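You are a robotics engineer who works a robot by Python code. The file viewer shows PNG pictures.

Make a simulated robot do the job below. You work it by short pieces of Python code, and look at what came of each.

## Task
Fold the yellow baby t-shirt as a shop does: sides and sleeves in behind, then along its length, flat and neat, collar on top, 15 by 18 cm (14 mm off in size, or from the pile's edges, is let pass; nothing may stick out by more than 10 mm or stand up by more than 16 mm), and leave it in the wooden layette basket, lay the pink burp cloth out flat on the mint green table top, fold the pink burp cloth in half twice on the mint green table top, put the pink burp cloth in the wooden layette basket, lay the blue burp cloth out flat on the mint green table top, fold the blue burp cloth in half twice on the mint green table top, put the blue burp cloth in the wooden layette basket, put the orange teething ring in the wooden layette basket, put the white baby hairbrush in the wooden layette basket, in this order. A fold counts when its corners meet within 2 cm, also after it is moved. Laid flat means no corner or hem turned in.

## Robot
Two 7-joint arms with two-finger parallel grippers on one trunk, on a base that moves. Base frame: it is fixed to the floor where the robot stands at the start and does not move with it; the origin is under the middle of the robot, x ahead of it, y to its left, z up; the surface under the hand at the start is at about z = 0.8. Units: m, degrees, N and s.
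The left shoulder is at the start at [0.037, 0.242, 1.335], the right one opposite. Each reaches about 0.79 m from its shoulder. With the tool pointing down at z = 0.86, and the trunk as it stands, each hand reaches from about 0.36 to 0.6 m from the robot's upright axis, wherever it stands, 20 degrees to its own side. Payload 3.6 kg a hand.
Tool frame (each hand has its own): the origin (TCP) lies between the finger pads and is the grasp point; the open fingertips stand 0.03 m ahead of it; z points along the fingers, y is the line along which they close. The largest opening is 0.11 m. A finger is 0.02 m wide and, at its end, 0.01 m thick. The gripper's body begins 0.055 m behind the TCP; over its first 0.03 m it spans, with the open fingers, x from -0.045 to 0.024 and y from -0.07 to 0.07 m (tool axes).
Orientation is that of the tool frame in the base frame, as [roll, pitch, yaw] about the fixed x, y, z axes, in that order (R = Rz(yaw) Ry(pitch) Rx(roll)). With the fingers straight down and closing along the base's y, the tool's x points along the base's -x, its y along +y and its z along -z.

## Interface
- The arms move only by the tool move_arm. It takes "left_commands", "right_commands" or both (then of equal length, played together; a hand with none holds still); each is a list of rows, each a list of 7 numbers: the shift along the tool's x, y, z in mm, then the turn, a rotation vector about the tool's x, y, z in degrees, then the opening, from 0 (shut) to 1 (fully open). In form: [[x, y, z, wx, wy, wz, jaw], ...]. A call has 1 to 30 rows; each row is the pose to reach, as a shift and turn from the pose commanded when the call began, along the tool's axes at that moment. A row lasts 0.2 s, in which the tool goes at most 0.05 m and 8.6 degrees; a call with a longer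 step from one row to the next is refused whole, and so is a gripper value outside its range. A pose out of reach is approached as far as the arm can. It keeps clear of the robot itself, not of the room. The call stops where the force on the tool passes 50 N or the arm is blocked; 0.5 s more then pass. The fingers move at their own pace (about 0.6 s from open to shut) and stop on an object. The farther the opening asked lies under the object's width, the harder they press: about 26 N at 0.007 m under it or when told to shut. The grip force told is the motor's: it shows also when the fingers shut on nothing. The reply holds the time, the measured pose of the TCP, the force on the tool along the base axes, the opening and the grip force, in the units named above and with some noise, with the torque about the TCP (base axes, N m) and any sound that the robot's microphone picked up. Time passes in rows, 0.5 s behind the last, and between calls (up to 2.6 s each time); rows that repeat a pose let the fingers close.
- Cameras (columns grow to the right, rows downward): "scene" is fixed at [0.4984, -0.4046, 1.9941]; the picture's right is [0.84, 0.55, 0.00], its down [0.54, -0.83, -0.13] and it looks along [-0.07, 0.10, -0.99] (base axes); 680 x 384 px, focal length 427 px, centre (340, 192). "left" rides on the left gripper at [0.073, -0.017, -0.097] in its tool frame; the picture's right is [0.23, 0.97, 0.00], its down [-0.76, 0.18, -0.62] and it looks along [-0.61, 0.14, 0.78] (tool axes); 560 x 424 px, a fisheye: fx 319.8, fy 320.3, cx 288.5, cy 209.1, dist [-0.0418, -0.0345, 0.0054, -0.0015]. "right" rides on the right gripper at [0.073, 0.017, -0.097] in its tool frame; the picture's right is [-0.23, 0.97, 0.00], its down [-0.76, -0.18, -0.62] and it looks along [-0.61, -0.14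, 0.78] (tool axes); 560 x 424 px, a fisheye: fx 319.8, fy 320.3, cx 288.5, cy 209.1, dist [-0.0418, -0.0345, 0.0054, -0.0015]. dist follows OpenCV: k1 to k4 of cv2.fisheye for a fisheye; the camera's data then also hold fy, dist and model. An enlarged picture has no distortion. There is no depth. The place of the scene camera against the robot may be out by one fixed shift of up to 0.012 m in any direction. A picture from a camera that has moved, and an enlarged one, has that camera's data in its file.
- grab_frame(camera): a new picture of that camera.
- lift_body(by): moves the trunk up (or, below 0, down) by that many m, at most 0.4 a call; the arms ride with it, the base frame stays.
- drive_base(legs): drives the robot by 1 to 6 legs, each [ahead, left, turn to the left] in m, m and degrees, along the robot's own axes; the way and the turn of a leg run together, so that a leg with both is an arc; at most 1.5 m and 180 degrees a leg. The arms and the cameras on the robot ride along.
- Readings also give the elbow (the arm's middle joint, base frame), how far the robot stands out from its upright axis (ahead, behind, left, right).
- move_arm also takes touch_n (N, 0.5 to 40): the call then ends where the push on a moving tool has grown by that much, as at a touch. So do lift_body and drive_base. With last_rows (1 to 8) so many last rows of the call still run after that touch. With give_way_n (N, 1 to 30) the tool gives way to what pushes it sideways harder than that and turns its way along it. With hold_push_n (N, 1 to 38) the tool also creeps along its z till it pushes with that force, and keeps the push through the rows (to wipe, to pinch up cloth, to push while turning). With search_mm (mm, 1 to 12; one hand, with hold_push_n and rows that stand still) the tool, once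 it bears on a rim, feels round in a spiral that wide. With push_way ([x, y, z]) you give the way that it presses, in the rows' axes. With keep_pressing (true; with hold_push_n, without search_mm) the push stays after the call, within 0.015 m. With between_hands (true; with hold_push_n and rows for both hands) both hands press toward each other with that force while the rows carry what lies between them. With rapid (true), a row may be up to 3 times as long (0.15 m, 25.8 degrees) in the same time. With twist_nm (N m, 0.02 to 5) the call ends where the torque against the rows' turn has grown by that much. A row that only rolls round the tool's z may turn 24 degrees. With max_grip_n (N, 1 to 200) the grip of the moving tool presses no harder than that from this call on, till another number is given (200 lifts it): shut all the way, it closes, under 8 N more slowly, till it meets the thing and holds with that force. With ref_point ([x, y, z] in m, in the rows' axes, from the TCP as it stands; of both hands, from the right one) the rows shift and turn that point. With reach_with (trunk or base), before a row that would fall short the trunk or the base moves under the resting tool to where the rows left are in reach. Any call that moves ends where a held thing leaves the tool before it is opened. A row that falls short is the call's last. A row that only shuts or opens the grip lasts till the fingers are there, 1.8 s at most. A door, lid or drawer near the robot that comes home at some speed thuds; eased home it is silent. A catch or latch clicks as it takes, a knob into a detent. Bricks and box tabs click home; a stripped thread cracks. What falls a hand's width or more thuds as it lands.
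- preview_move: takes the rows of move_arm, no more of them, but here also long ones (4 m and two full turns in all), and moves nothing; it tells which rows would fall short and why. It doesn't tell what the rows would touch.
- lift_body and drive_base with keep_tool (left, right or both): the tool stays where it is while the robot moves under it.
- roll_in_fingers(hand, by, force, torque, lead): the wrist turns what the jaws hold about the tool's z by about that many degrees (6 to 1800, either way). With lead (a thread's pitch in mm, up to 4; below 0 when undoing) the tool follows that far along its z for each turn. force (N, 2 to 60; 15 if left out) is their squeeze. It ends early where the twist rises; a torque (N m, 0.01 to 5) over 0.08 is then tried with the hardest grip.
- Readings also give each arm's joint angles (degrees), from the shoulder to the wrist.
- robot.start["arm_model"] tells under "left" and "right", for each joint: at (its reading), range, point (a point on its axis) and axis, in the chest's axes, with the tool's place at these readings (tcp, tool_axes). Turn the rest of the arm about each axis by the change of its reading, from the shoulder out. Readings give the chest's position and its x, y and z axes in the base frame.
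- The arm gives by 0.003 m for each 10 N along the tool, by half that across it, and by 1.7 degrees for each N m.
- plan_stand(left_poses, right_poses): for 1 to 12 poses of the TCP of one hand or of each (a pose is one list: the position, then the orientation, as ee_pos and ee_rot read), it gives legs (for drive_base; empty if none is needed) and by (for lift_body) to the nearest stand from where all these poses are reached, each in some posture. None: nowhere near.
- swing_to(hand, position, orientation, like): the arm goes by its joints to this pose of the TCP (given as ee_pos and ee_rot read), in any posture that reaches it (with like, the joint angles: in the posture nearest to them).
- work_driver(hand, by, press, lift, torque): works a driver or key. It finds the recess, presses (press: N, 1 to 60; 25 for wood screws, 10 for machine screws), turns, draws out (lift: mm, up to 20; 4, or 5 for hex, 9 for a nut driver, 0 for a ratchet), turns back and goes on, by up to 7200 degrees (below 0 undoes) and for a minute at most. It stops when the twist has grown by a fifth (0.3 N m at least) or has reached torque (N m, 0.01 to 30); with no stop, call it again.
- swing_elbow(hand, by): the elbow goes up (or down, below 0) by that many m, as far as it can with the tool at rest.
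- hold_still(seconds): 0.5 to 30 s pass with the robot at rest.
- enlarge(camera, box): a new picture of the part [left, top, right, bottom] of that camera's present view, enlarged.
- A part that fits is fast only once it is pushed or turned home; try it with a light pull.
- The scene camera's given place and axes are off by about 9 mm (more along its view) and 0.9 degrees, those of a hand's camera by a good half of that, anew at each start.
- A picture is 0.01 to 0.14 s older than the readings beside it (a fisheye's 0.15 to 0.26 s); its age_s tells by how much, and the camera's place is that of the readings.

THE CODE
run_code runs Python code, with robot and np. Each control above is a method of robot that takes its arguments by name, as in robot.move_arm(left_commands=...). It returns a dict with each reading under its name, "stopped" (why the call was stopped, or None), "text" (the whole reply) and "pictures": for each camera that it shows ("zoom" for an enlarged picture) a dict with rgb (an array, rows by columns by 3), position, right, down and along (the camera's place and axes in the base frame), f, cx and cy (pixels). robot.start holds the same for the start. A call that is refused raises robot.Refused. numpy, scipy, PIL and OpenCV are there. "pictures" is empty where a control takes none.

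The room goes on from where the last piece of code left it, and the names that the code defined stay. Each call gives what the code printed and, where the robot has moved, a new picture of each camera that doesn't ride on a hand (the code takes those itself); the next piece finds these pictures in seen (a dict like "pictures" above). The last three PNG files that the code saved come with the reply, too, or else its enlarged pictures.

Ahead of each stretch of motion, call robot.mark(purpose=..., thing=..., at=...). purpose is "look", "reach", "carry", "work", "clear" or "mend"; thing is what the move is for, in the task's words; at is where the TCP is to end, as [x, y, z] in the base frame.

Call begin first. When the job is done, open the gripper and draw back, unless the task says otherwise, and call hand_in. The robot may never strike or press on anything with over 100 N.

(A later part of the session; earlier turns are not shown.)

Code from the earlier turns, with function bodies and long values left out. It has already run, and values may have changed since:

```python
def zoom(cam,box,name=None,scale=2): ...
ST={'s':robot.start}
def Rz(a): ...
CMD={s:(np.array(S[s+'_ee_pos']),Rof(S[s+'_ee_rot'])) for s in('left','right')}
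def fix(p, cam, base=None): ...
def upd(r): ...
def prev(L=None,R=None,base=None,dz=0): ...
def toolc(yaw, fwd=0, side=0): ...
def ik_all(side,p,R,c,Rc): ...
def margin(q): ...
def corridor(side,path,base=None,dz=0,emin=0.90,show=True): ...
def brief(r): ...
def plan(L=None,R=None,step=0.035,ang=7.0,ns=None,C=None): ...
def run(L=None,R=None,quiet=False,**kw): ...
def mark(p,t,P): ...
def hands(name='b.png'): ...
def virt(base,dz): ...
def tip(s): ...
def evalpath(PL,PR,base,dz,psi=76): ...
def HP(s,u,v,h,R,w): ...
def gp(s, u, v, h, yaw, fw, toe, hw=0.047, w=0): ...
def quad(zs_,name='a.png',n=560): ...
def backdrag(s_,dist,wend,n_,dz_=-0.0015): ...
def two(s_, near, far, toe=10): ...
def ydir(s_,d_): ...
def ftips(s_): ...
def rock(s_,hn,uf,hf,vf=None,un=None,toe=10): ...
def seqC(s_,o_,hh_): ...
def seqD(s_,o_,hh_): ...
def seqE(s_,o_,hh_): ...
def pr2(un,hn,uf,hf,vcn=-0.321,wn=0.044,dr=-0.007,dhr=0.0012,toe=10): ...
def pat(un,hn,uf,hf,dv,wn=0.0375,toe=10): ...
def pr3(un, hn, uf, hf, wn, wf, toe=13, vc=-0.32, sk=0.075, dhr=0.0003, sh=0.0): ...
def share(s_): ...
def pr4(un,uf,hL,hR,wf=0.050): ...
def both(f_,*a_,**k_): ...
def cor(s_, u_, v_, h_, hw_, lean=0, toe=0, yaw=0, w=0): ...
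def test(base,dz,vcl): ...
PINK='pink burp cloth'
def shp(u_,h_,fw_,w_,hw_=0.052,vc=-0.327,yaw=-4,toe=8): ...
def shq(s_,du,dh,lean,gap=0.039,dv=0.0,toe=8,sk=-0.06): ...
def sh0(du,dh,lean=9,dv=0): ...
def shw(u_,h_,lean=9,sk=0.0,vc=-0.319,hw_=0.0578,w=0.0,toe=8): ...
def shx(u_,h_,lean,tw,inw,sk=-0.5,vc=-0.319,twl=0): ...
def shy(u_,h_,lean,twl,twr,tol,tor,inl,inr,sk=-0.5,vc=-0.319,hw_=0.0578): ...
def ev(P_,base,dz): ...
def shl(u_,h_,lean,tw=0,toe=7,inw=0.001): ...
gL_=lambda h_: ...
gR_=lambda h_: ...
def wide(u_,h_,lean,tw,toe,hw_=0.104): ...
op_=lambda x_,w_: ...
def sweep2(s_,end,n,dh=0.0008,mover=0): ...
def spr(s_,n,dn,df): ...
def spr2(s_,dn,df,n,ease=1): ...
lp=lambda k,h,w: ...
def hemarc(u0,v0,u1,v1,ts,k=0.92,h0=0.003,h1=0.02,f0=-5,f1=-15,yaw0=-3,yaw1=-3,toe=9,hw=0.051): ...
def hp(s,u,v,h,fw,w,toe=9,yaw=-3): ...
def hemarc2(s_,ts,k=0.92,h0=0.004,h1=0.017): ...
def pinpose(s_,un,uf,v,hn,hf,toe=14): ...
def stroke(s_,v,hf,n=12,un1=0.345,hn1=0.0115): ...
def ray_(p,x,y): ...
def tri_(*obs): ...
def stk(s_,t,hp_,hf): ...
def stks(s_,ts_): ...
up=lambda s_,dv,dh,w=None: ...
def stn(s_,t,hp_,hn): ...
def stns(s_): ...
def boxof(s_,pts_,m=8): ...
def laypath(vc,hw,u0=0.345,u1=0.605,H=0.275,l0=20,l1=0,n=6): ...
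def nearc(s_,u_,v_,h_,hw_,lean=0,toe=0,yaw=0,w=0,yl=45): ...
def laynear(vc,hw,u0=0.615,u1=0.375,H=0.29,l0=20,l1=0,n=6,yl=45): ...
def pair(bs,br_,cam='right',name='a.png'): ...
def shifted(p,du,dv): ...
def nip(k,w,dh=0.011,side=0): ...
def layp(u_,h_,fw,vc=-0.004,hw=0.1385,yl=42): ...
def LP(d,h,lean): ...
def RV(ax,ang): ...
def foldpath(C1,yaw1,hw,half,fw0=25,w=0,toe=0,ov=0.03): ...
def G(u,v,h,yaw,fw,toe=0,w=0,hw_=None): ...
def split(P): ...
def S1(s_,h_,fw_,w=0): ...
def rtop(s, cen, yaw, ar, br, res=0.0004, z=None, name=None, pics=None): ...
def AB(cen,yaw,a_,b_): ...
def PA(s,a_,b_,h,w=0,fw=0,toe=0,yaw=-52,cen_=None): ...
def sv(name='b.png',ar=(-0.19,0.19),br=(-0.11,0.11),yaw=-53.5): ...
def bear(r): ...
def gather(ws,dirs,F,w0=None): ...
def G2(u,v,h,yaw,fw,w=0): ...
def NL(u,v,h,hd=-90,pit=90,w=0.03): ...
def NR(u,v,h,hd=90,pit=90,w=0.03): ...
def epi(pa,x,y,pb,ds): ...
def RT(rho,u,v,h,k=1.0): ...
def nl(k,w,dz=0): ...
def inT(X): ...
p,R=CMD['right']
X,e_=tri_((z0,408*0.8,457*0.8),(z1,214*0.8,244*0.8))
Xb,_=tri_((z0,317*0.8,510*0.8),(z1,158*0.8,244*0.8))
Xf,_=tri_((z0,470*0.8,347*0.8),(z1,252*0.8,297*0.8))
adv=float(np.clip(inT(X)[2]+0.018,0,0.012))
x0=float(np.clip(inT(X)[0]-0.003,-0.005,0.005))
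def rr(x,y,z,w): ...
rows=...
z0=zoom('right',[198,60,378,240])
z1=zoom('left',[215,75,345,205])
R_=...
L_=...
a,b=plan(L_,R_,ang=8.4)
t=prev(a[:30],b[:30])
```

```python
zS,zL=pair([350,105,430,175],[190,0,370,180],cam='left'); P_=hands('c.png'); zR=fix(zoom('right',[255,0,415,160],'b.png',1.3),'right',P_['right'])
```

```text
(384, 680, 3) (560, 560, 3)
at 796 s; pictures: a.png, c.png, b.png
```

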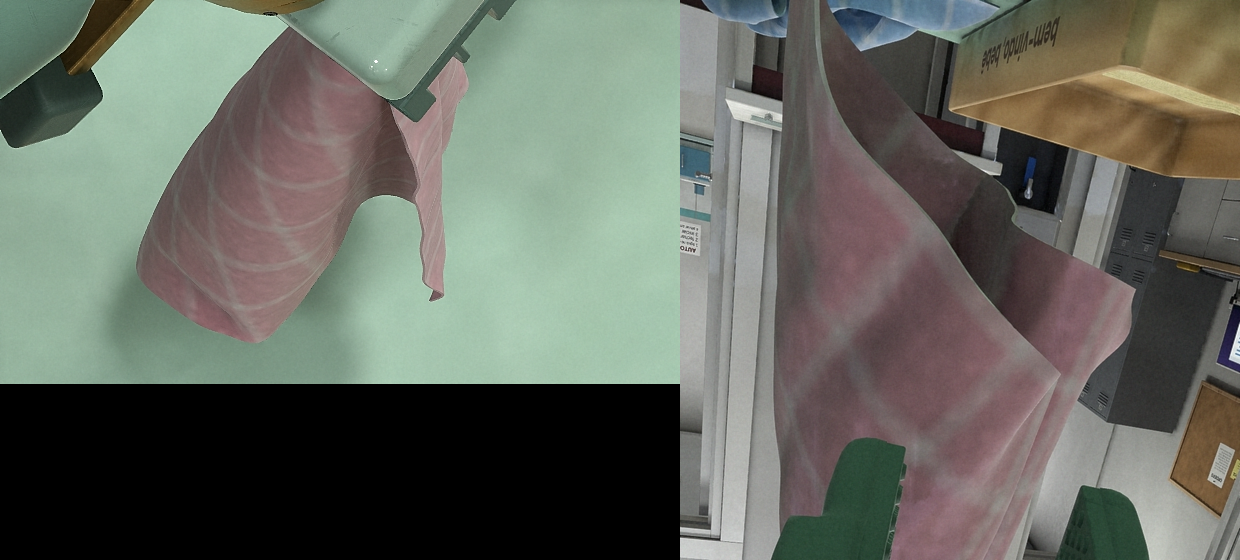

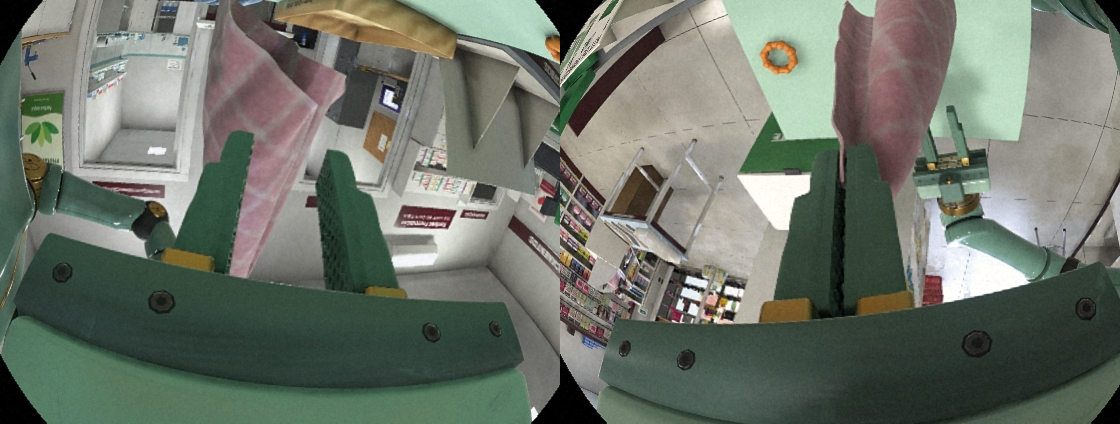

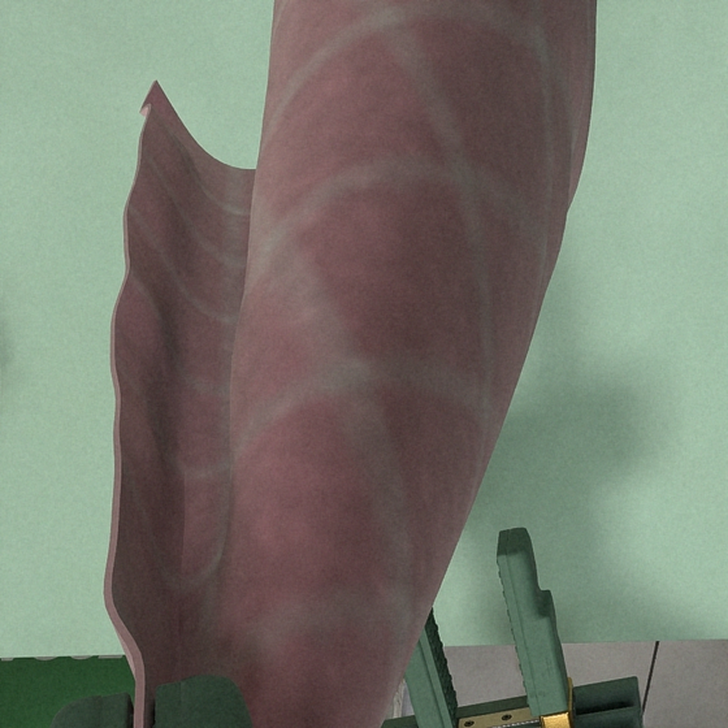

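```python
zS2=shifted(zS,0.009,-0.003)
print('W?',tri_((zS2,461,58),(zL,380,374)),tri_((zS2,467,88),(zL,380,374)),'side corner',tri_((zS2,431,300),(zL,454,288)))
R_=[HP('right',0.47,-0.06,0.435,toolc(130,12,15),0),HP('right',0.46,-0.055,0.44,toolc(172,8,14),0)]
L_=[NL(0.455,0.10,0.175,-76,85,0.03),NL(0.45,0.09,0.165,-76,90,0.03)]
a,b=plan(L_,R_,ang=6); t=prev(a,b); print(len(a),t,evalpath(a,b,None,0))
if t.startswith('every'):
    mark('mend',PINK,b[-1][0]); run(a,b); P_=hands(); zoom('scene',[330,60,470,190],'a.png')
```

```text
W? (array([0.4869, 0.0354, 0.157 ]), np.float64(0.0047)) (array([0.4952, 0.0247, 0.159 ]), np.float64(0.0013)) side corner (array([ 0.5478, -0.0521,  0.135 ]), np.float64(0.0023))
14 every row is in reach (4, np.float64(0.276), 86, np.float64(0.187))
t 799.0 stopped: None
 left: tip uvh [0.4497 0.0903 0.1599] F [0.5, -0.2, -0.6] w 0.0304 g 0.1 q [ 12  43 -18 100 151 -66 -72] elbow [0.12 0.38 0.98]
 right: tip uvh [ 0.4595 -0.0551  0.4359] F [-1.3, -0.2, 1.0] w 0.0019 g 26.0 q [ 110   11  -62   86  146 -134  -44] elbow [ 0.36 -0.34  1.3 ]
 base [-0.    -0.065] -0.6 chest z 1.2149
  ["left joints allow a turn about the tool's z of: [150.0, -250.0]", "right joints allow a turn about the tool's z of: [260.0, -150.0]"]
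at 800 s; pictures: scene, b.png, a.png
```

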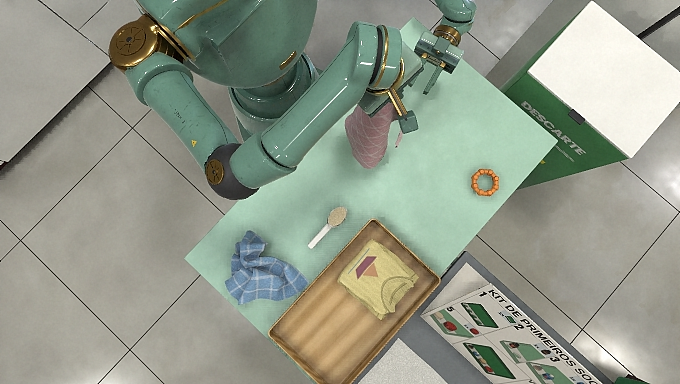

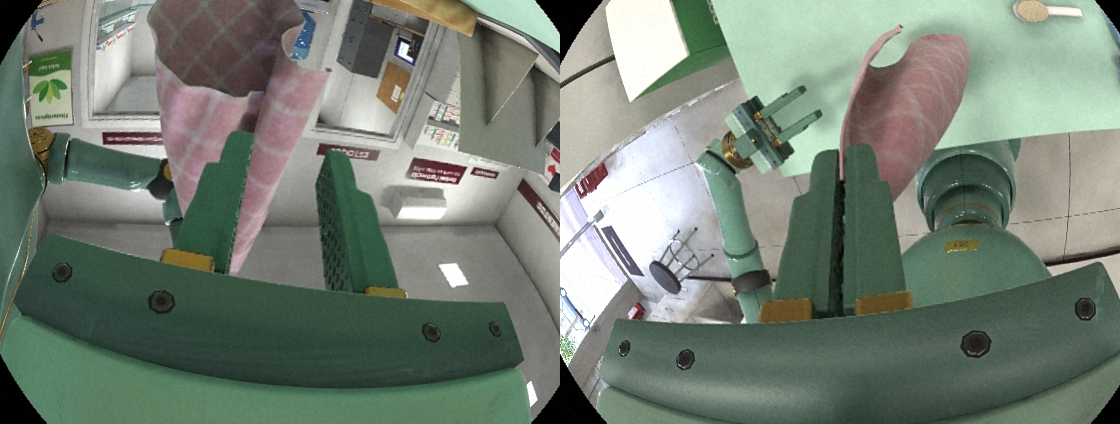

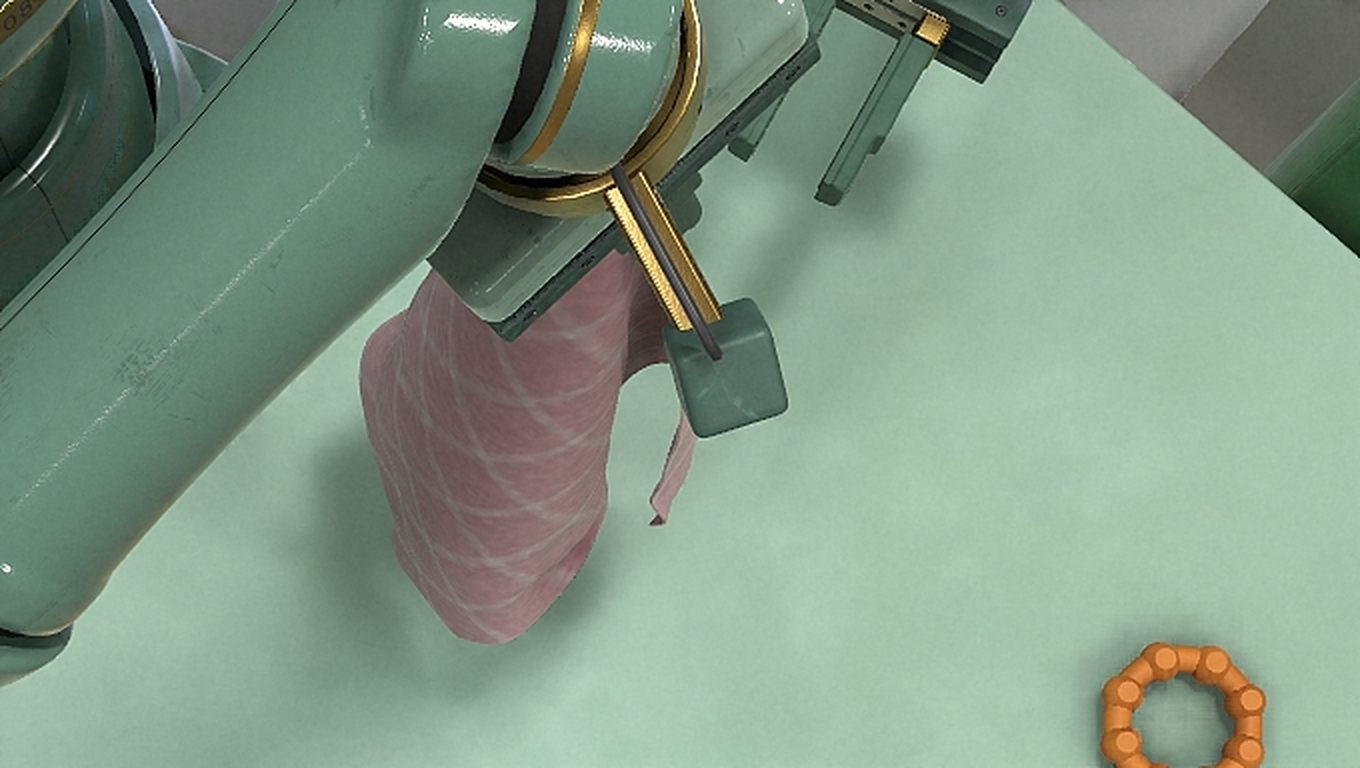

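```python
P_=hands('c.png'); zS,zL=pair([335,105,425,180],[140,0,350,210],cam='left')
```

```text
(384, 680, 3) (560, 560, 3)
at 800 s; pictures: c.png, a.png
```

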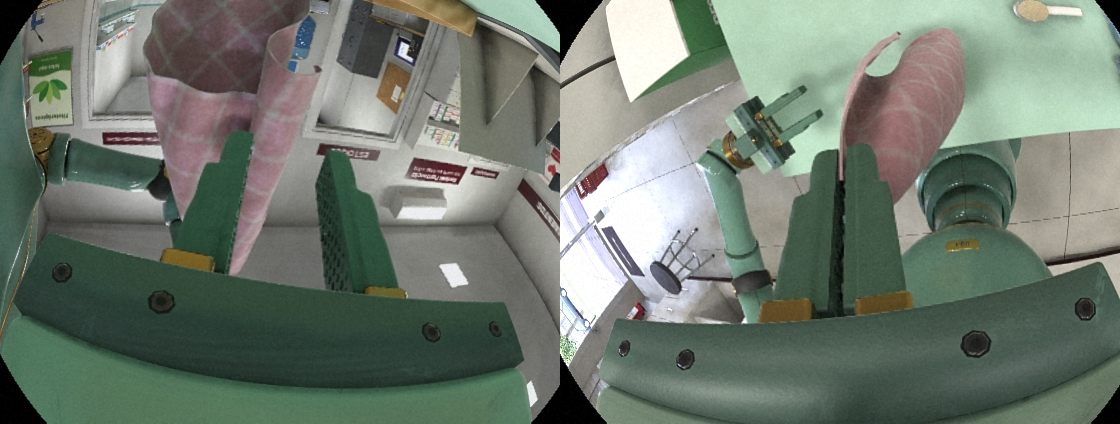

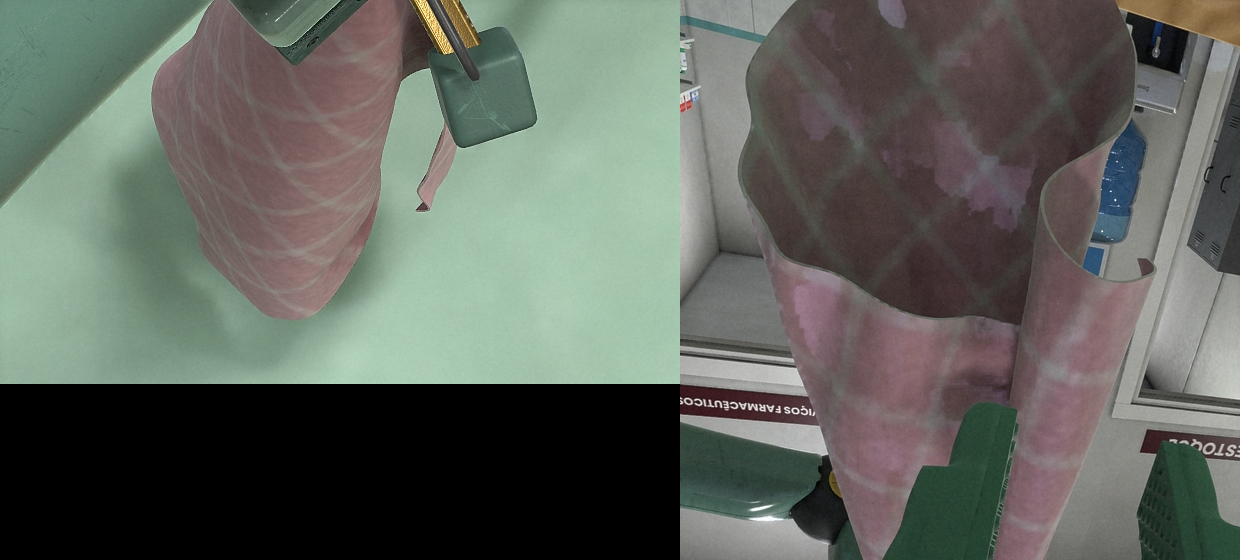

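```python
for rho,fw,sd in((75,15,15),(75,20,22),(70,25,25),(60,25,30),(80,28,22)):
    R_=[HP('right',0.45,-0.04,0.44,Rz(rho)@toolc(90,fw,sd),0)]
    _,b=plan(None,R_,ang=4,step=0.01); print(rho,fw,sd,len(b),prev(None,b)[:60],evalpath(None,b,None,0))
```

```text
75 15 15 6 every row is in reach (1, 9, 70, np.float64(0.219))
75 20 22 7 every row is in reach (-1, 9, 68, np.float64(0.22))
70 25 25 8 every row is in reach (5, 9, 74, np.float64(0.219))
60 25 30 10 every row is in reach (8, 9, 77, np.float64(0.218))
80 28 22 8 every row is in reach (3, 9, 72, np.float64(0.22))
at 800 s; pictures: scene
```

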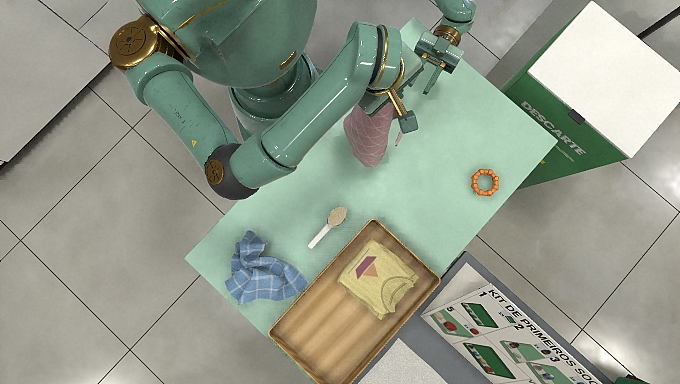

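```python
R_=[HP('right',0.45,-0.04,0.44,Rz(68)@toolc(90,24,26),0)]
_,b=plan(None,R_,ang=4,step=0.01); mark('mend',PINK,b[-1][0]); run(None,b)
```

```text
t 802.4 stopped: None
 left: tip uvh [0.4496 0.0904 0.1601] F [0.3, -0.1, -0.6] w 0.0304 g 0.1 q [ 12  43 -18  99 151 -66 -72] elbow [0.12 0.38 0.98]
 right: tip uvh [ 0.4496 -0.0395  0.4373] F [-1.0, -1.0, 1.3] w 0.0019 g 25.5 q [ 102   11  -56   74  160 -128  -44] elbow [ 0.37 -0.35  1.26]
 base [-0.    -0.065] -0.6 chest z 1.2155
  ["right joints allow a turn about the tool's z of: [230.0, -150.0]"]
at 803 s; pictures: scene
```

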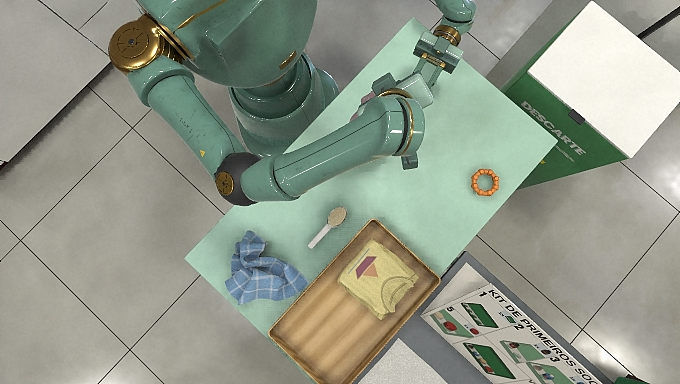

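```python
P_=hands('c.png'); zS,zL=pair([345,85,435,165],[130,0,350,220],cam='left')
```

```text
(384, 680, 3) (560, 560, 3)
at 804 s; pictures: c.png, a.png
```

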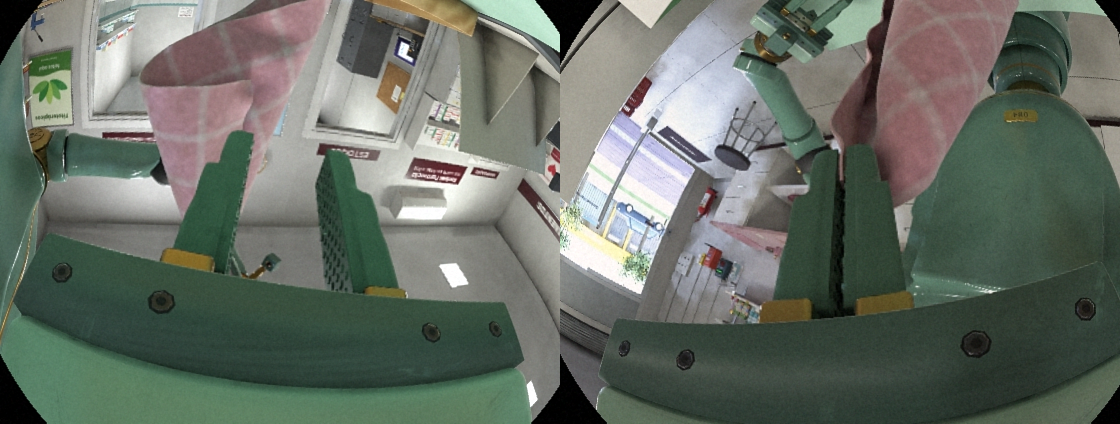

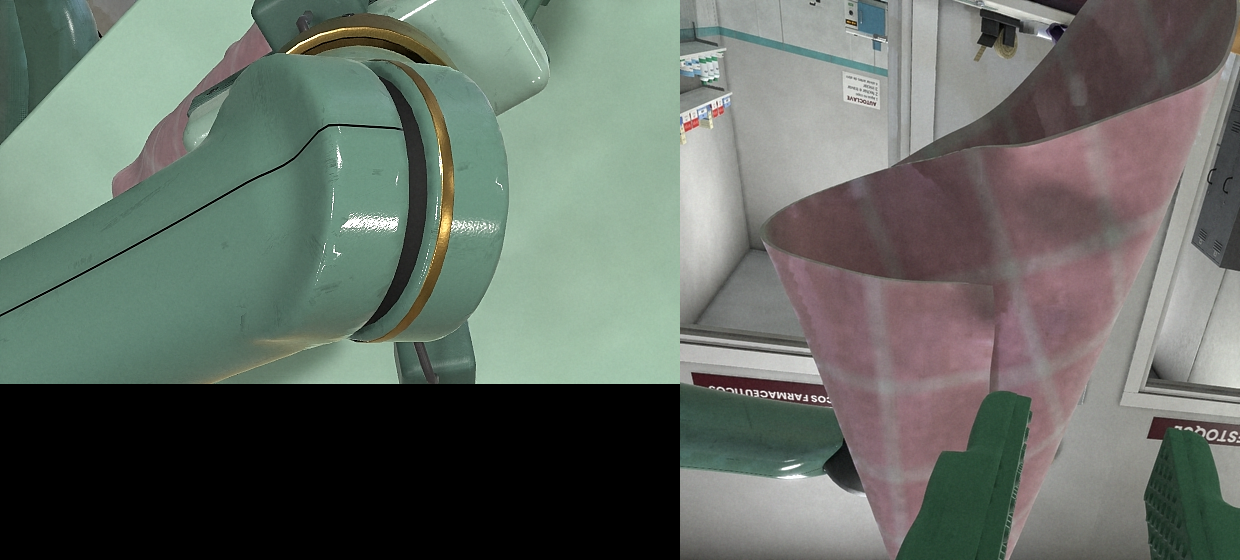

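```python
print(ST['s']['trunk travel left (down, up)'])
def bestm(s,wp,dz,base=None):
    _,c,Rc=virt(base,dz); r_=ik_all(s,wp[0],wp[1],c,Rc)
    if r_ is None: return None
    q,E=r_; m=margin(q[0]); m=np.where(E[:,2]>0.88,m,-99); i=np.argmax(m); return int(m[i]),np.round(q[0,i]).astype(int).tolist()
for dz in(0,0.08):
  for rho in(130,150,168):
    for u_,v_ in((0.45,-0.04),(0.42,-0.10)):
        print(dz,rho,u_,bestm('right',HP('right',u_,v_,0.43,Rz(rho)@toolc(90,10,13),0),dz),bestm('right',HP('right',u_,v_,0.43,Rz(rho)@toolc(90,0,13),0),dz))
```

```text
[-0.328, 0.435]
0 130 0.45 (12, [140, -11, -128, 49, -151, -131, -128]) (8, [144, -15, -131, 50, -155, -129, -128])
0 130 0.42 (9, [153, -2, -137, 72, -153, -115, -142]) (6, [157, -7, -139, 74, -157, -113, -142])
0 150 0.45 (9, [138, -13, -124, 45, -152, -140, -139]) (6, [147, -16, -133, 52, -158, -126, -149])
0 150 0.42 (8, [152, -4, -135, 70, -155, -120, -157]) (4, [160, -9, -140, 75, -160, -110, -163])
0 168 0.45 (7, [138, -15, -122, 44, -155, -143, -154]) (1, [150, -17, -134, 56, -161, -120, -170])
0 168 0.42 (3, [150, -4, -130, 70, -161, -123, -168]) (-2, [164, -12, -144, 78, -160, -105, 174])
0.08 130 0.45 (6, [134, -14, -141, 54, -155, -112, -145]) (3, [138, -19, -144, 56, -159, -110, -144])
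0.08 130 0.42 (2, [144, -4, -142, 76, -162, -100, -153]) (0, [150, -11, -147, 78, -162, -96, -154])
0.08 150 0.45 (6, [133, -17, -140, 51, -157, -118, -160]) (1, [141, -21, -145, 58, -161, -107, -164])
0.08 150 0.42 (1, [144, -8, -143, 74, -162, -103, -170]) (-1, [120, 7, -98, 80, 165, -130, -122])
0.08 168 0.45 (0, [132, -17, -135, 51, -163, -120, -172]) (2, [114, -6, -90, 62, 162, -143, -134])
0.08 168 0.42 (0, [147, -13, -147, 75, -160, -102, 170]) (2, [120, 7, -97, 83, 162, -129, -138])
at 804 s; pictures: none, as the robot has not moved
```

```python
R_=[HP('right',0.45,-0.04,0.44,Rz(75)@toolc(90,13,13),0)]
_,b=plan(None,R_,ang=4,step=0.01); print(prev(None,b)); mark('mend',PINK,b[-1][0]); run(None,b)
```

```text
every row is in reach
t 807.6 stopped: None
 left: tip uvh [0.4495 0.09   0.1607] F [0.5, 0.0, -0.6] w 0.0304 g 0.0 q [ 12  43 -18 100 150 -66 -72] elbow [0.12 0.38 0.98]
 right: tip uvh [ 0.4505 -0.0404  0.4364] F [-0.9, -0.3, 0.5] w 0.0019 g 25.6 q [ 112    7  -66   70  163 -137  -41] elbow [ 0.36 -0.32  1.31]
 base [-0.    -0.065] -0.6 chest z 1.2155
  ["right joints allow a turn about the tool's z of: [220.0, -140.0]"]
at 808 s; pictures: scene
```

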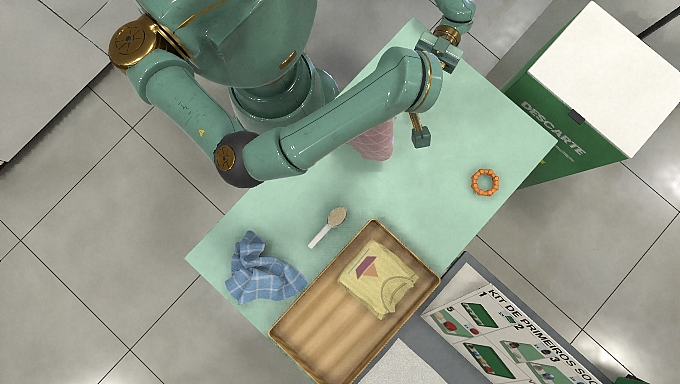

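```python
P_=hands('c.png'); zS,zL=pair([335,85,425,175],[130,0,350,220],cam='left')
```

```text
(384, 680, 3) (560, 560, 3)
at 810 s; pictures: c.png, a.png
```

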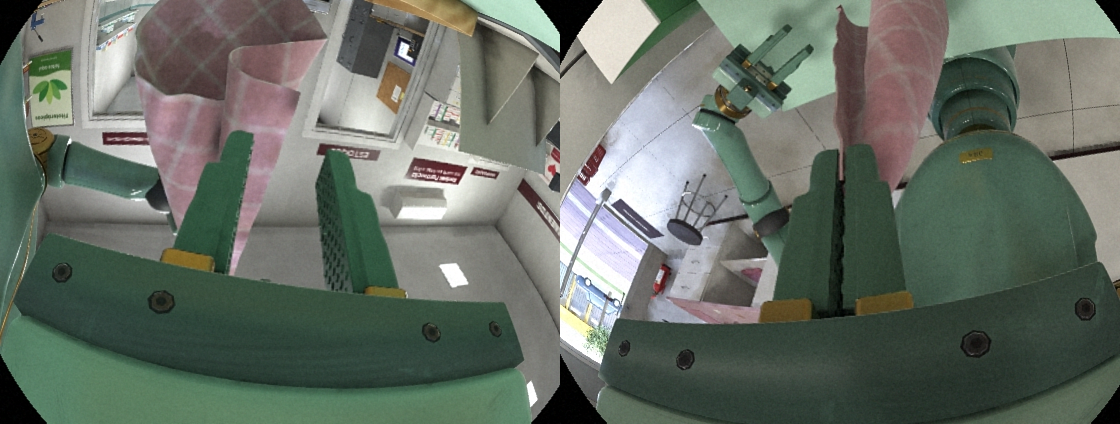

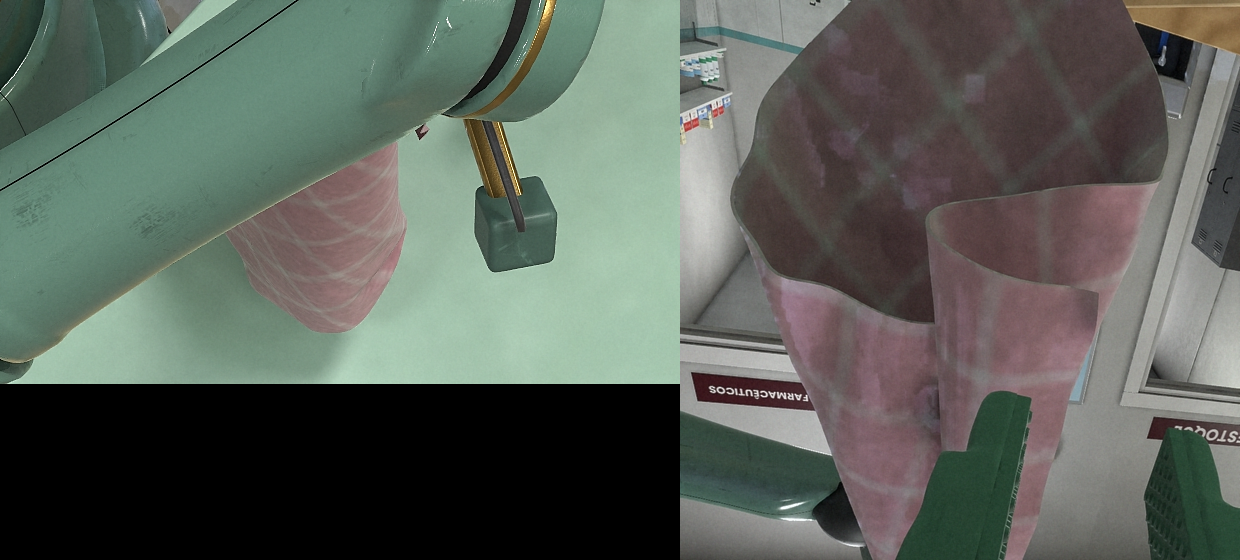

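```python
zS2=shifted(zS,0.009,-0.003); PR=fix(P_['right'],'right',P_['right'])
Sx,e_=tri_((zS2,421,137),(zL,418,293)); print(Sx,e_,tri_((PR,278,7),(zL,418,293)))
print('ply',tri_((PR,305,27),(zL,250,215)),tri_((PR,292,24),(zL,320,277)))
off=Sx[:2]-tip('right')[:2]; print(off)
res=[]
for u_ in(0.34,0.38,0.42,0.46):
  for v_ in(-0.16,-0.10,-0.04,0.02,0.08):
    for rho in(85,100,115,130):
        br=bestm('right',HP('right',u_,v_,0.44,Rz(rho)@toolc(90,13,13),0),0)
        if br is None: continue
        _,c,Rc=virt(None,0); q,E=ik_all('right',*HP('right',u_,v_,0.44,Rz(rho)@toolc(90,13,13),0)[:2],c,Rc); m=np.where((q[0,:,4]>0)&(E[:,2]>0.9),margin(q[0]),-99).max()
        if m<2: continue
        s_=np.array([u_,v_])+Rz(rho-75)[:2,:2]@off
        for mis in(0,20,35):
            hd=-190+(rho-75)+mis; bl_=bestm('left',NL(s_[0],s_[1],Sx[2]+0.012,hd,82),0)
            if bl_ and bl_[0]>4: res.append((mis,rho,u_,v_,int(m),hd,bl_))
for x in sorted(res)[:25]: print(x)
```

```text
[0.4635 0.0128 0.1466] 0.0032 (array([0.4413, 0.0497, 0.1371]), np.float64(0.0134))
ply (array([0.4028, 0.028 , 0.1323]), np.float64(0.0081)) (array([0.4188, 0.0379, 0.1427]), np.float64(0.0113))
[0.013  0.0532]
(20, 85, 0.34, 0.08, 5, -160, (18, [89, 32, -124, 67, -142, -145, -78]))
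(35, 85, 0.34, 0.08, 5, -145, (16, [93, 39, -130, 74, -147, -125, -91]))
(35, 85, 0.38, 0.08, 5, -145, (23, [88, 34, -123, 59, -138, -141, -79]))
at 810 s; pictures: none, as the robot has not moved
```

```python
for yaw_,fw_,sd_ in((255,0,0),(270,0,0),(270,3,-4),(280,5,-6),(270,8,-10)):
    R_=[HP('right',0.455,-0.05,0.44,toolc(210,0,8),0),HP('right',0.46,-0.06,0.44,toolc(yaw_,fw_,sd_),0)]
    _,b=plan(None,R_,ang=6); print(yaw_,fw_,sd_,len(b),prev(None,b)[:110])
```

```text
255 0 0 16 right hand would fall short: row 15, 16 (row 15: joint 5 at its end (1 is at the shoulder); short by 0.002 m a
270 0 0 19 right hand would fall short: row 16, 17, 18, 19 (row 16: joint 5 at its end (1 is at the shoulder); short by 0
270 3 -4 19 right hand would fall short: row 14, 15, 16, 17, 18, 19 (row 14: joint 5 at its end (1 is at the shoulder); sh
280 5 -6 20 right hand would fall short: row 14, 15, 16, 17, 18, 19 (row 14: joint 5 at its end (1 is at the shoulder); sh
270 8 -10 19 right hand would fall short: row 13, 14, 15, 16, 17 (row 13: joint 5 at its end (1 is at the shoulder); short
at 812 s; pictures: scene
```

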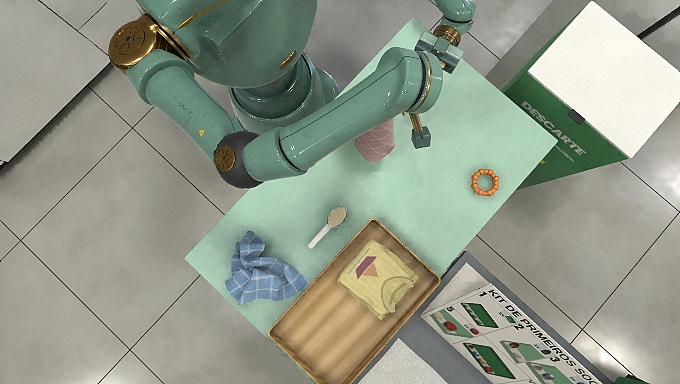

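```python
def bestp(s,wp,dz,base=None):
    _,c,Rc=virt(base,dz); r_=ik_all(s,wp[0],wp[1],c,Rc)
    if r_ is None: return None
    q,E=r_; m=np.where((q[0,:,4]>0)&(E[:,2]>0.9),margin(q[0]),-99); i=np.argmax(m); return int(m[i]),np.round(q[0,i]).astype(int).tolist()
for dz in(0.10,0.18,0.25):
    for u_,v_ in((0.42,-0.06),(0.40,-0.10)):
        print(dz,u_,[bestp('right',HP('right',u_,v_,0.43,Rz(rho)@toolc(90,k,k),0),dz) for rho,k in((135,13),(170,13),(170,8))],bestp('left',NL(u_-0.05,v_+0.02,0.15,-80,78),dz))
```

```text
0.1 0.42 [(-4, [105, 4, -84, 68, 168, -138, -104]), (-8, [111, -2, -93, 65, 173, -142, -138]), (2, [110, 3, -89, 74, 162, -134, -139])] (44, [3, 23, -24, 99, 114, -65, -64])
0.1 0.4 [(-4, [108, 13, -88, 81, 168, -131, -107]), (-7, [115, 7, -97, 79, 171, -134, -141]), (2, [114, 12, -93, 86, 162, -127, -141])] (41, [2, 21, -28, 102, 107, -59, -63])
0.18 0.42 [(10, [89, 3, -79, 66, 153, -138, -108]), (7, [93, -2, -86, 62, 157, -144, -138]), (17, [91, 2, -82, 73, 147, -137, -138])] (40, [6, 18, -27, 76, 124, -66, -83])
0.18 0.4 [(9, [90, 13, -82, 79, 154, -132, -108]), (7, [98, 7, -93, 77, 157, -133, -142]), (16, [96, 12, -89, 85, 148, -127, -141])] (41, [6, 18, -35, 79, 122, -56, -85])
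0.25 0.42 [(23, [77, 0, -76, 59, 140, -134, -117]), (18, [84, -5, -91, 56, 144, -132, -153]), (23, [81, 1, -84, 67, 134, -129, -148])] (31, [13, 8, -23, 45, 129, -77, -99])
0.25 0.4 [(22, [75, 10, -76, 74, 142, -136, -112]), (20, [82, 6, -87, 72, 144, -135, -144]), (28, [80, 10, -83, 81, 135, -130, -143])] (31, [10, 8, -31, 51, 130, -67, -102])
at 812 s; pictures: none, as the robot has not moved
```

```python
print(bestp('left',(CMD['left'][0],CMD['left'][1],0),0.19))
mark('mend',PINK,CMD['right'][0]); r=upd(robot.lift_body(by=0.19,keep_tool='both')); brief(r)
R_=[HP('right',0.445,-0.05,0.44,Rz(120)@toolc(90,13,13),0),HP('right',0.44,-0.06,0.44,Rz(170)@toolc(90,12,12),0)]
L_=[NL(0.425,0.08,0.165,-78,85,0.03),NL(0.40,0.06,0.165,-80,82,0.03)]
a,b=plan(L_,R_,ang=6); t=prev(a,b); print(len(a),t,evalpath(a,b,None,0))
if t.startswith('every'):
    mark('mend',PINK,b[-1][0]); run(a,b)
```

```text
(25, [30, 3, 44, 28, 104, -125, -81])
t 815.8 stopped: None
 left: tip uvh [0.4498 0.09   0.1597] F [0.8, 0.2, -0.7] w 0.0304 g 0.0 q [ 24  21 -24  38 159 -97 -94] elbow [0.17 0.28 1.14]
 right: tip uvh [ 0.4501 -0.0394  0.4357] F [-0.9, -0.5, 0.6] w 0.0019 g 26.0 q [  79    8  -62   77  132 -128  -54] elbow [ 0.34 -0.33  1.35]
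 base [-0.    -0.065] -0.6 chest z 1.4031
17 every row is in reach (-1, np.float64(0.275), 41, np.float64(0.223))
t 819.9 stopped: None
 left: tip uvh [0.4003 0.0599 0.1615] F [0.6, 0.0, -0.3] w 0.0304 g 0.0 q [  9  21 -15  66 138 -88 -83] elbow [0.1  0.28 1.12]
 right: tip uvh [ 0.44   -0.0603  0.4373] F [-0.5, 0.3, -1.0] w 0.0019 g 26.2 q [  94   -2  -84   62  154 -144 -139] elbow [ 0.34 -0.27  1.42]
 base [-0.    -0.065] -0.6 chest z 1.4048
  ["left joints allow a turn about the tool's z of: [100.0, -270.0]", "right joints allow a turn about the tool's z of: [330.0, -50.0]"]
at 820 s; pictures: scene
```

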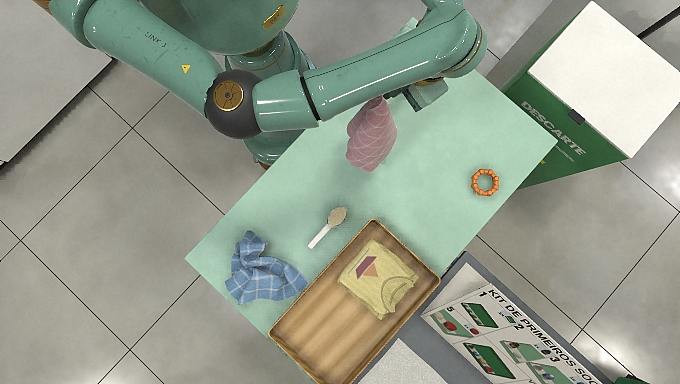

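```python
P_=hands('c.png'); zS,zL=pair([325,85,415,175],[170,0,390,220],cam='left')
```

```text
(384, 680, 3) (560, 560, 3)
at 822 s; pictures: c.png, a.png
```

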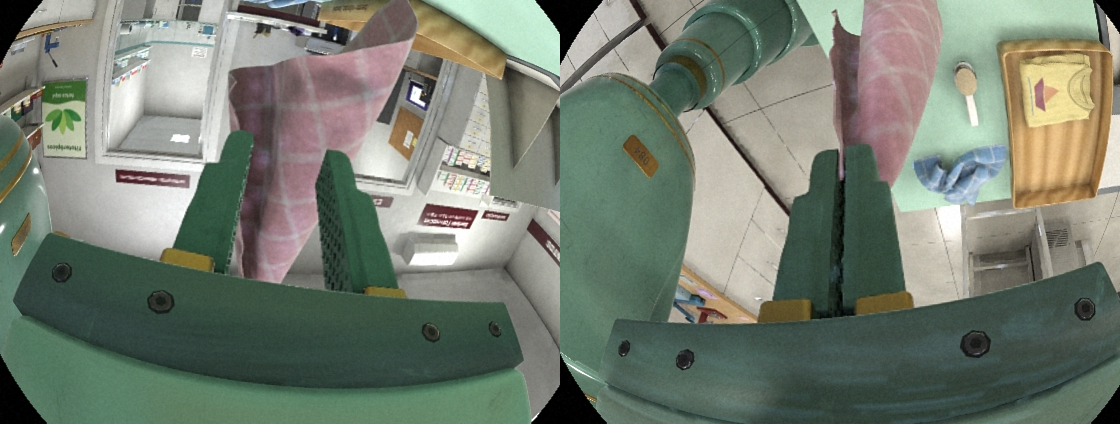

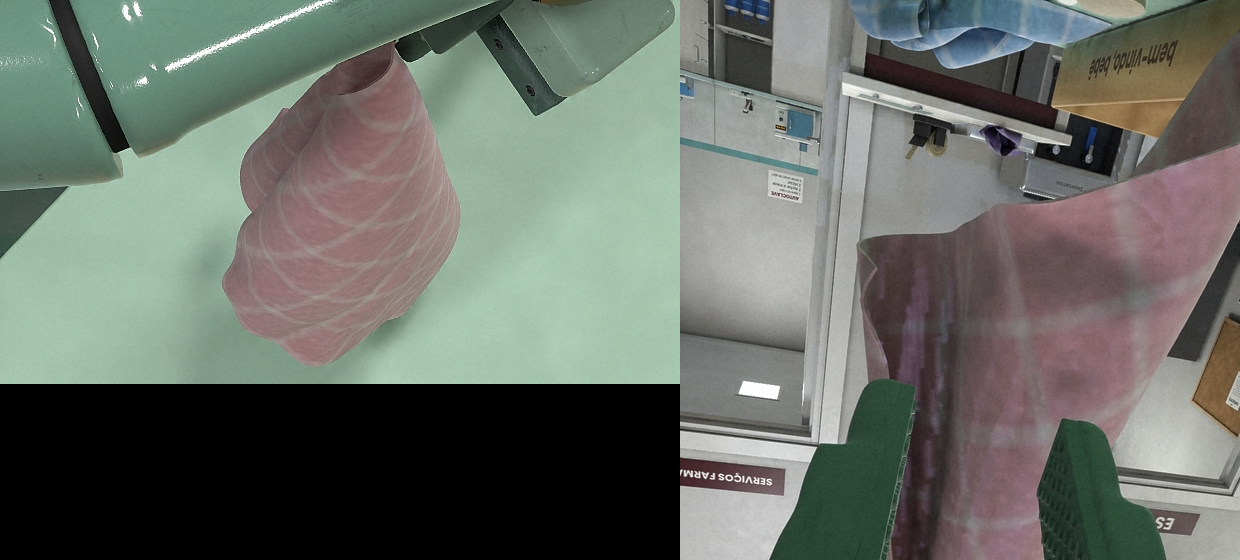

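```python
P_=hands('c.png'); zl=fix(zoom('left',[200,40,290,130]),'left',P_['left']); zr=fix(zoom('right',[245,0,325,80]),'right',P_['right']); quad([zl,zr],'a.png',560)
```

```text
at 822 s; pictures: c.png, a.png
```

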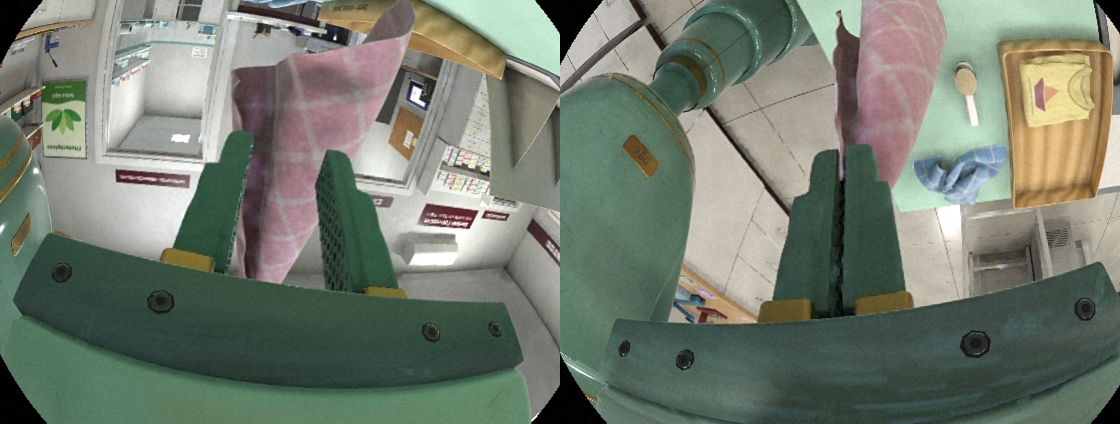

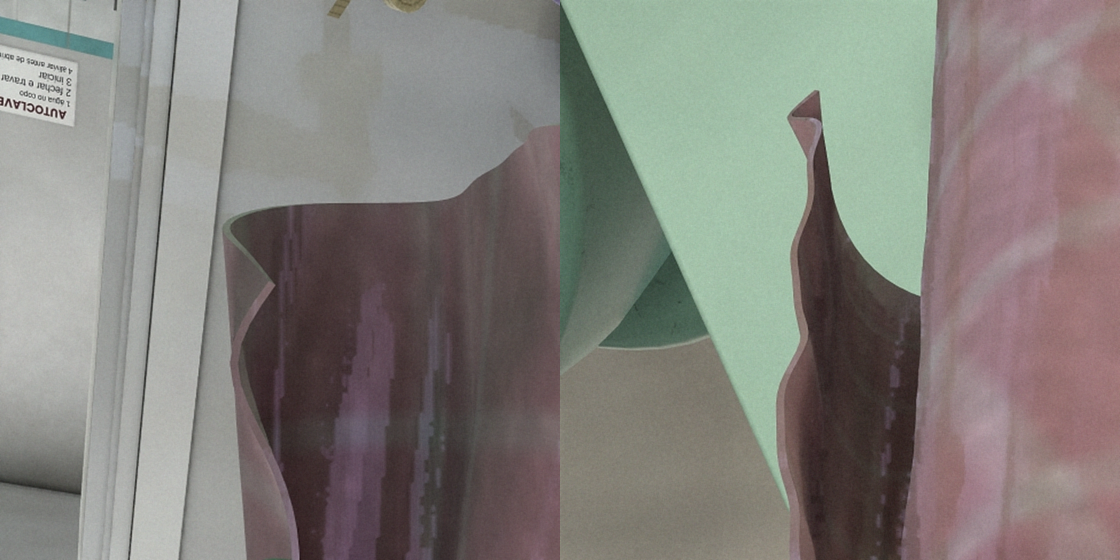

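```python
A_,e_=tri_((zl,274,286),(zr,258,91)); print(A_,e_,tri_((zl,232,360),(zr,229,115)),'low',tri_((zl,225,230),(zr,275,215)))
hd,pit=-84,85
dn=np.array([np.cos(np.radians(hd)),np.sin(np.radians(hd)),0]); df=dn*np.sin(np.radians(pit))+np.array([0,0,-np.cos(np.radians(pit))])
T_=A_+dn*0.018+[-0.003,0,0.008+0.0048]
def nl(k,w,dz=0): p_=T_+df*k; return NL(p_[0],p_[1],p_[2]+dz,hd,pit,w)
a,_=plan([nl(-0.035,0.026),nl(0,0.026)],None,ns=[3,3]); t=prev(a); print(t,T_)
if t.startswith('every') and e_<0.006:
    mark('reach',PINK,a[-1][0]); run(a); P_=hands('b.png')
    zl=fix(zoom('left',[208,70,368,230]),'left',P_['left']); zr=fix(zoom('right',[235,0,335,100]),'right',P_['right']); quad([zl,zr],'a.png',560)
```

```text
[ 0.3823 -0.0536  0.1481] 0.0003 (array([ 0.3777, -0.0532,  0.1595]), np.float64(0.0002)) low (array([ 0.3756, -0.0775,  0.1454]), np.float64(0.0004))
every row is in reach [ 0.3812 -0.0715  0.1609]
t 824.7 stopped: None
 left: tip uvh [ 0.3822 -0.0712  0.1542] F [0.4, 0.0, -0.5] w 0.0274 g 0.0 q [ 10   9 -21  65 126 -80 -86] elbow [0.11 0.21 1.1 ]
 right: tip uvh [ 0.4399 -0.0604  0.4372] F [-0.6, -0.1, -0.3] w 0.0019 g 26.0 q [  94   -2  -84   62  154 -144 -139] elbow [ 0.34 -0.27  1.42]
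 base [-0.    -0.065] -0.6 chest z 1.4048
  ["left joints allow a turn about the tool's z of: [90.0, -280.0]"]
at 825 s; pictures: scene, b.png, a.png
```

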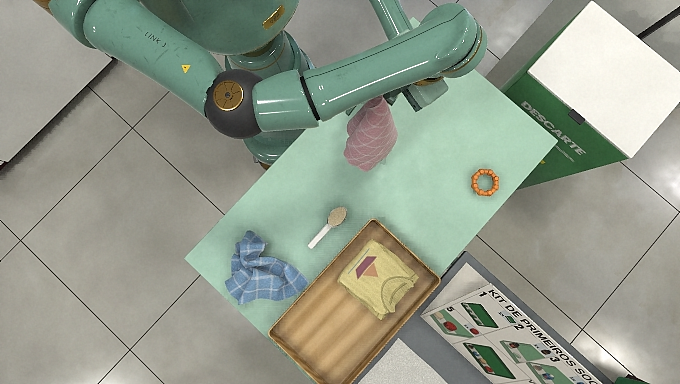

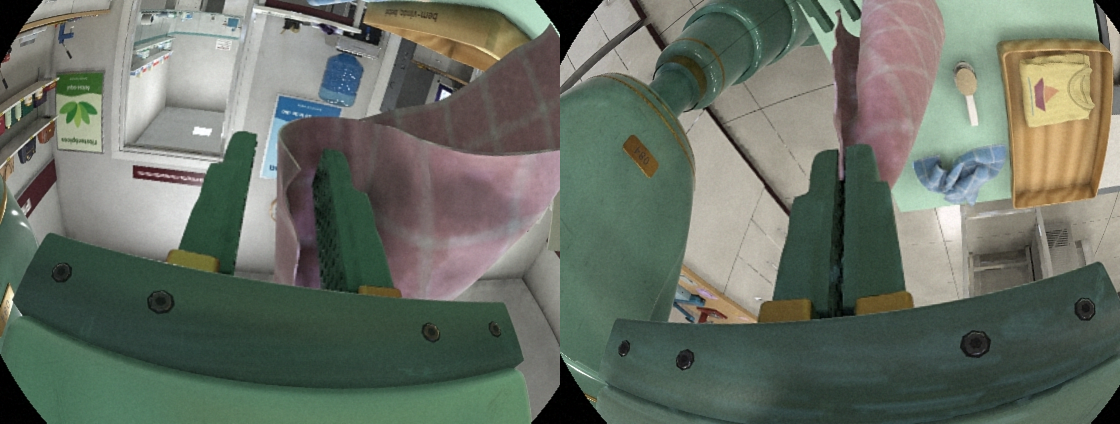

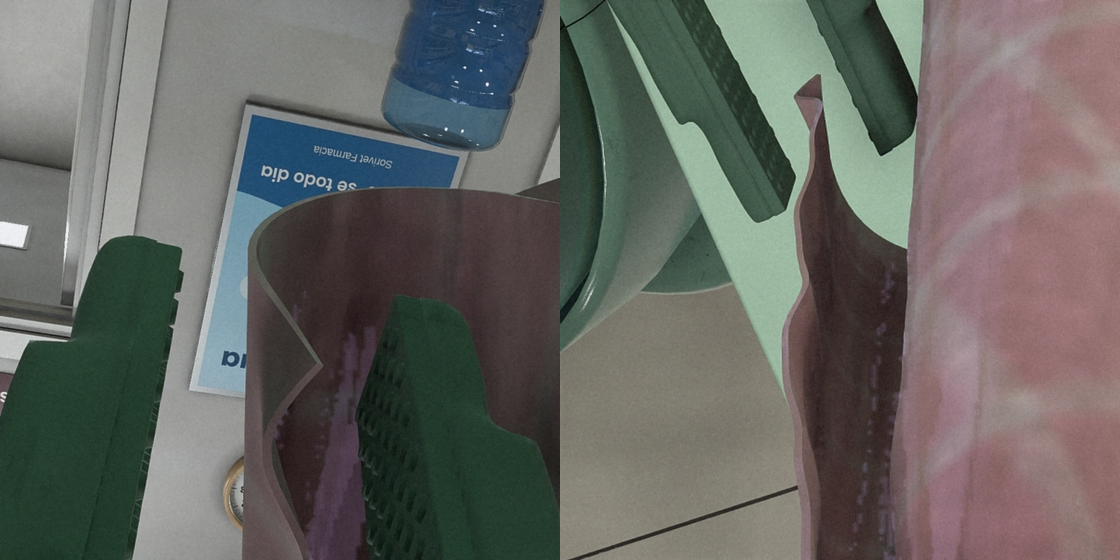

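```python
p,R=CMD['left']; rows=[(p-0.001*R[:,1],R,0.017/0.11),(p-0.002*R[:,1],R,0.0),(p-0.002*R[:,1],R,0.0)]
mark('reach',PINK,rows[-1][0]); r=run(rows); z0=zoom('left',[208,70,368,230],'a.png',1)
for y2 in(-90,-75,-60):
    for C in((0.46,0.0),(0.48,-0.02)):
        print(y2,C,ev([both(gp,C[0],C[1],0,y2,0,3,hw=0.063)],None,-0.19))
def TP(u,v,h,yaw,fw,yr,hw=0.14,w=0):
    Q=Rz(yaw); o=Q[:2,:2]@np.array([0,hw])
    return [HP('left',u+o[0],v+o[1],h,Q@toolc(-90,fw,0),w),HP('right',u-o[0],v-o[1],h,Q@toolc(yr,fw,0),w)]
for yaw in(0,15,30):
    e=np.array([np.cos(np.radians(yaw)),np.sin(np.radians(yaw))]); far=np.array([0.47,-0.01])+e*0.078
    f=lambda s_,h_,fw,yr:TP(*(far+e*s_),h_,yaw,fw,yr)
    print(yaw,'start',ev([f(0.05,0.325,25,250)],None,-0.19),'mid',ev([f(-0.15,0.15,5,225)],None,-0.19),'end',ev([f(0,0.012,0,180)],None,-0.19))
```

```text
t 825.4 stopped: None
 left: tip uvh [ 0.3796 -0.0716  0.1545] F [0.5, 0.1, -0.4] w 0.0019 g 26.4 q [ 10   8 -20  65 127 -80 -87] elbow [0.1  0.21 1.1 ]
 right: tip uvh [ 0.44   -0.0605  0.4372] F [-0.7, -0.2, -0.3] w 0.0019 g 26.2 q [  94   -2  -84   62  154 -144 -139] elbow [ 0.34 -0.27  1.42]
 base [-0.    -0.065] -0.6 chest z 1.4048
  ["left joints allow a turn about the tool's z of: [90.0, -280.0]"]
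-90 (0.46, 0.0) (24.0, 0.008, 70.0, 0.131)
-90 (0.48, -0.02) (27.0, 0.002, 60.0, 0.147)
-75 (0.46, 0.0) (27.0, 0.025, 73.0, 0.13)
-75 (0.48, -0.02) (30.0, 0.025, 64.0, 0.148)
-60 (0.46, 0.0) (30.0, 0.025, 78.0, 0.143)
-60 (0.48, -0.02) (33.0, 0.025, 69.0, 0.163)
0 start (30.0, 0.138, 89.0, 0.255) mid (14.0, 0.155, 122.0, 0.122) end (38.0, 0.145, 69.0, 0.306)
15 start (4.0, 0.138, 77.0, 0.255) mid (8.0, 0.155, 115.0, 0.123) end (28.0, 0.145, 51.0, 0.297)
30 start (9.0, 0.138, 63.0, 0.22) mid (6.0, 0.155, 106.0, 0.084) end (12.0, 0.145, 22.0, 0.263)
at 826 s; pictures: scene, a.png
```

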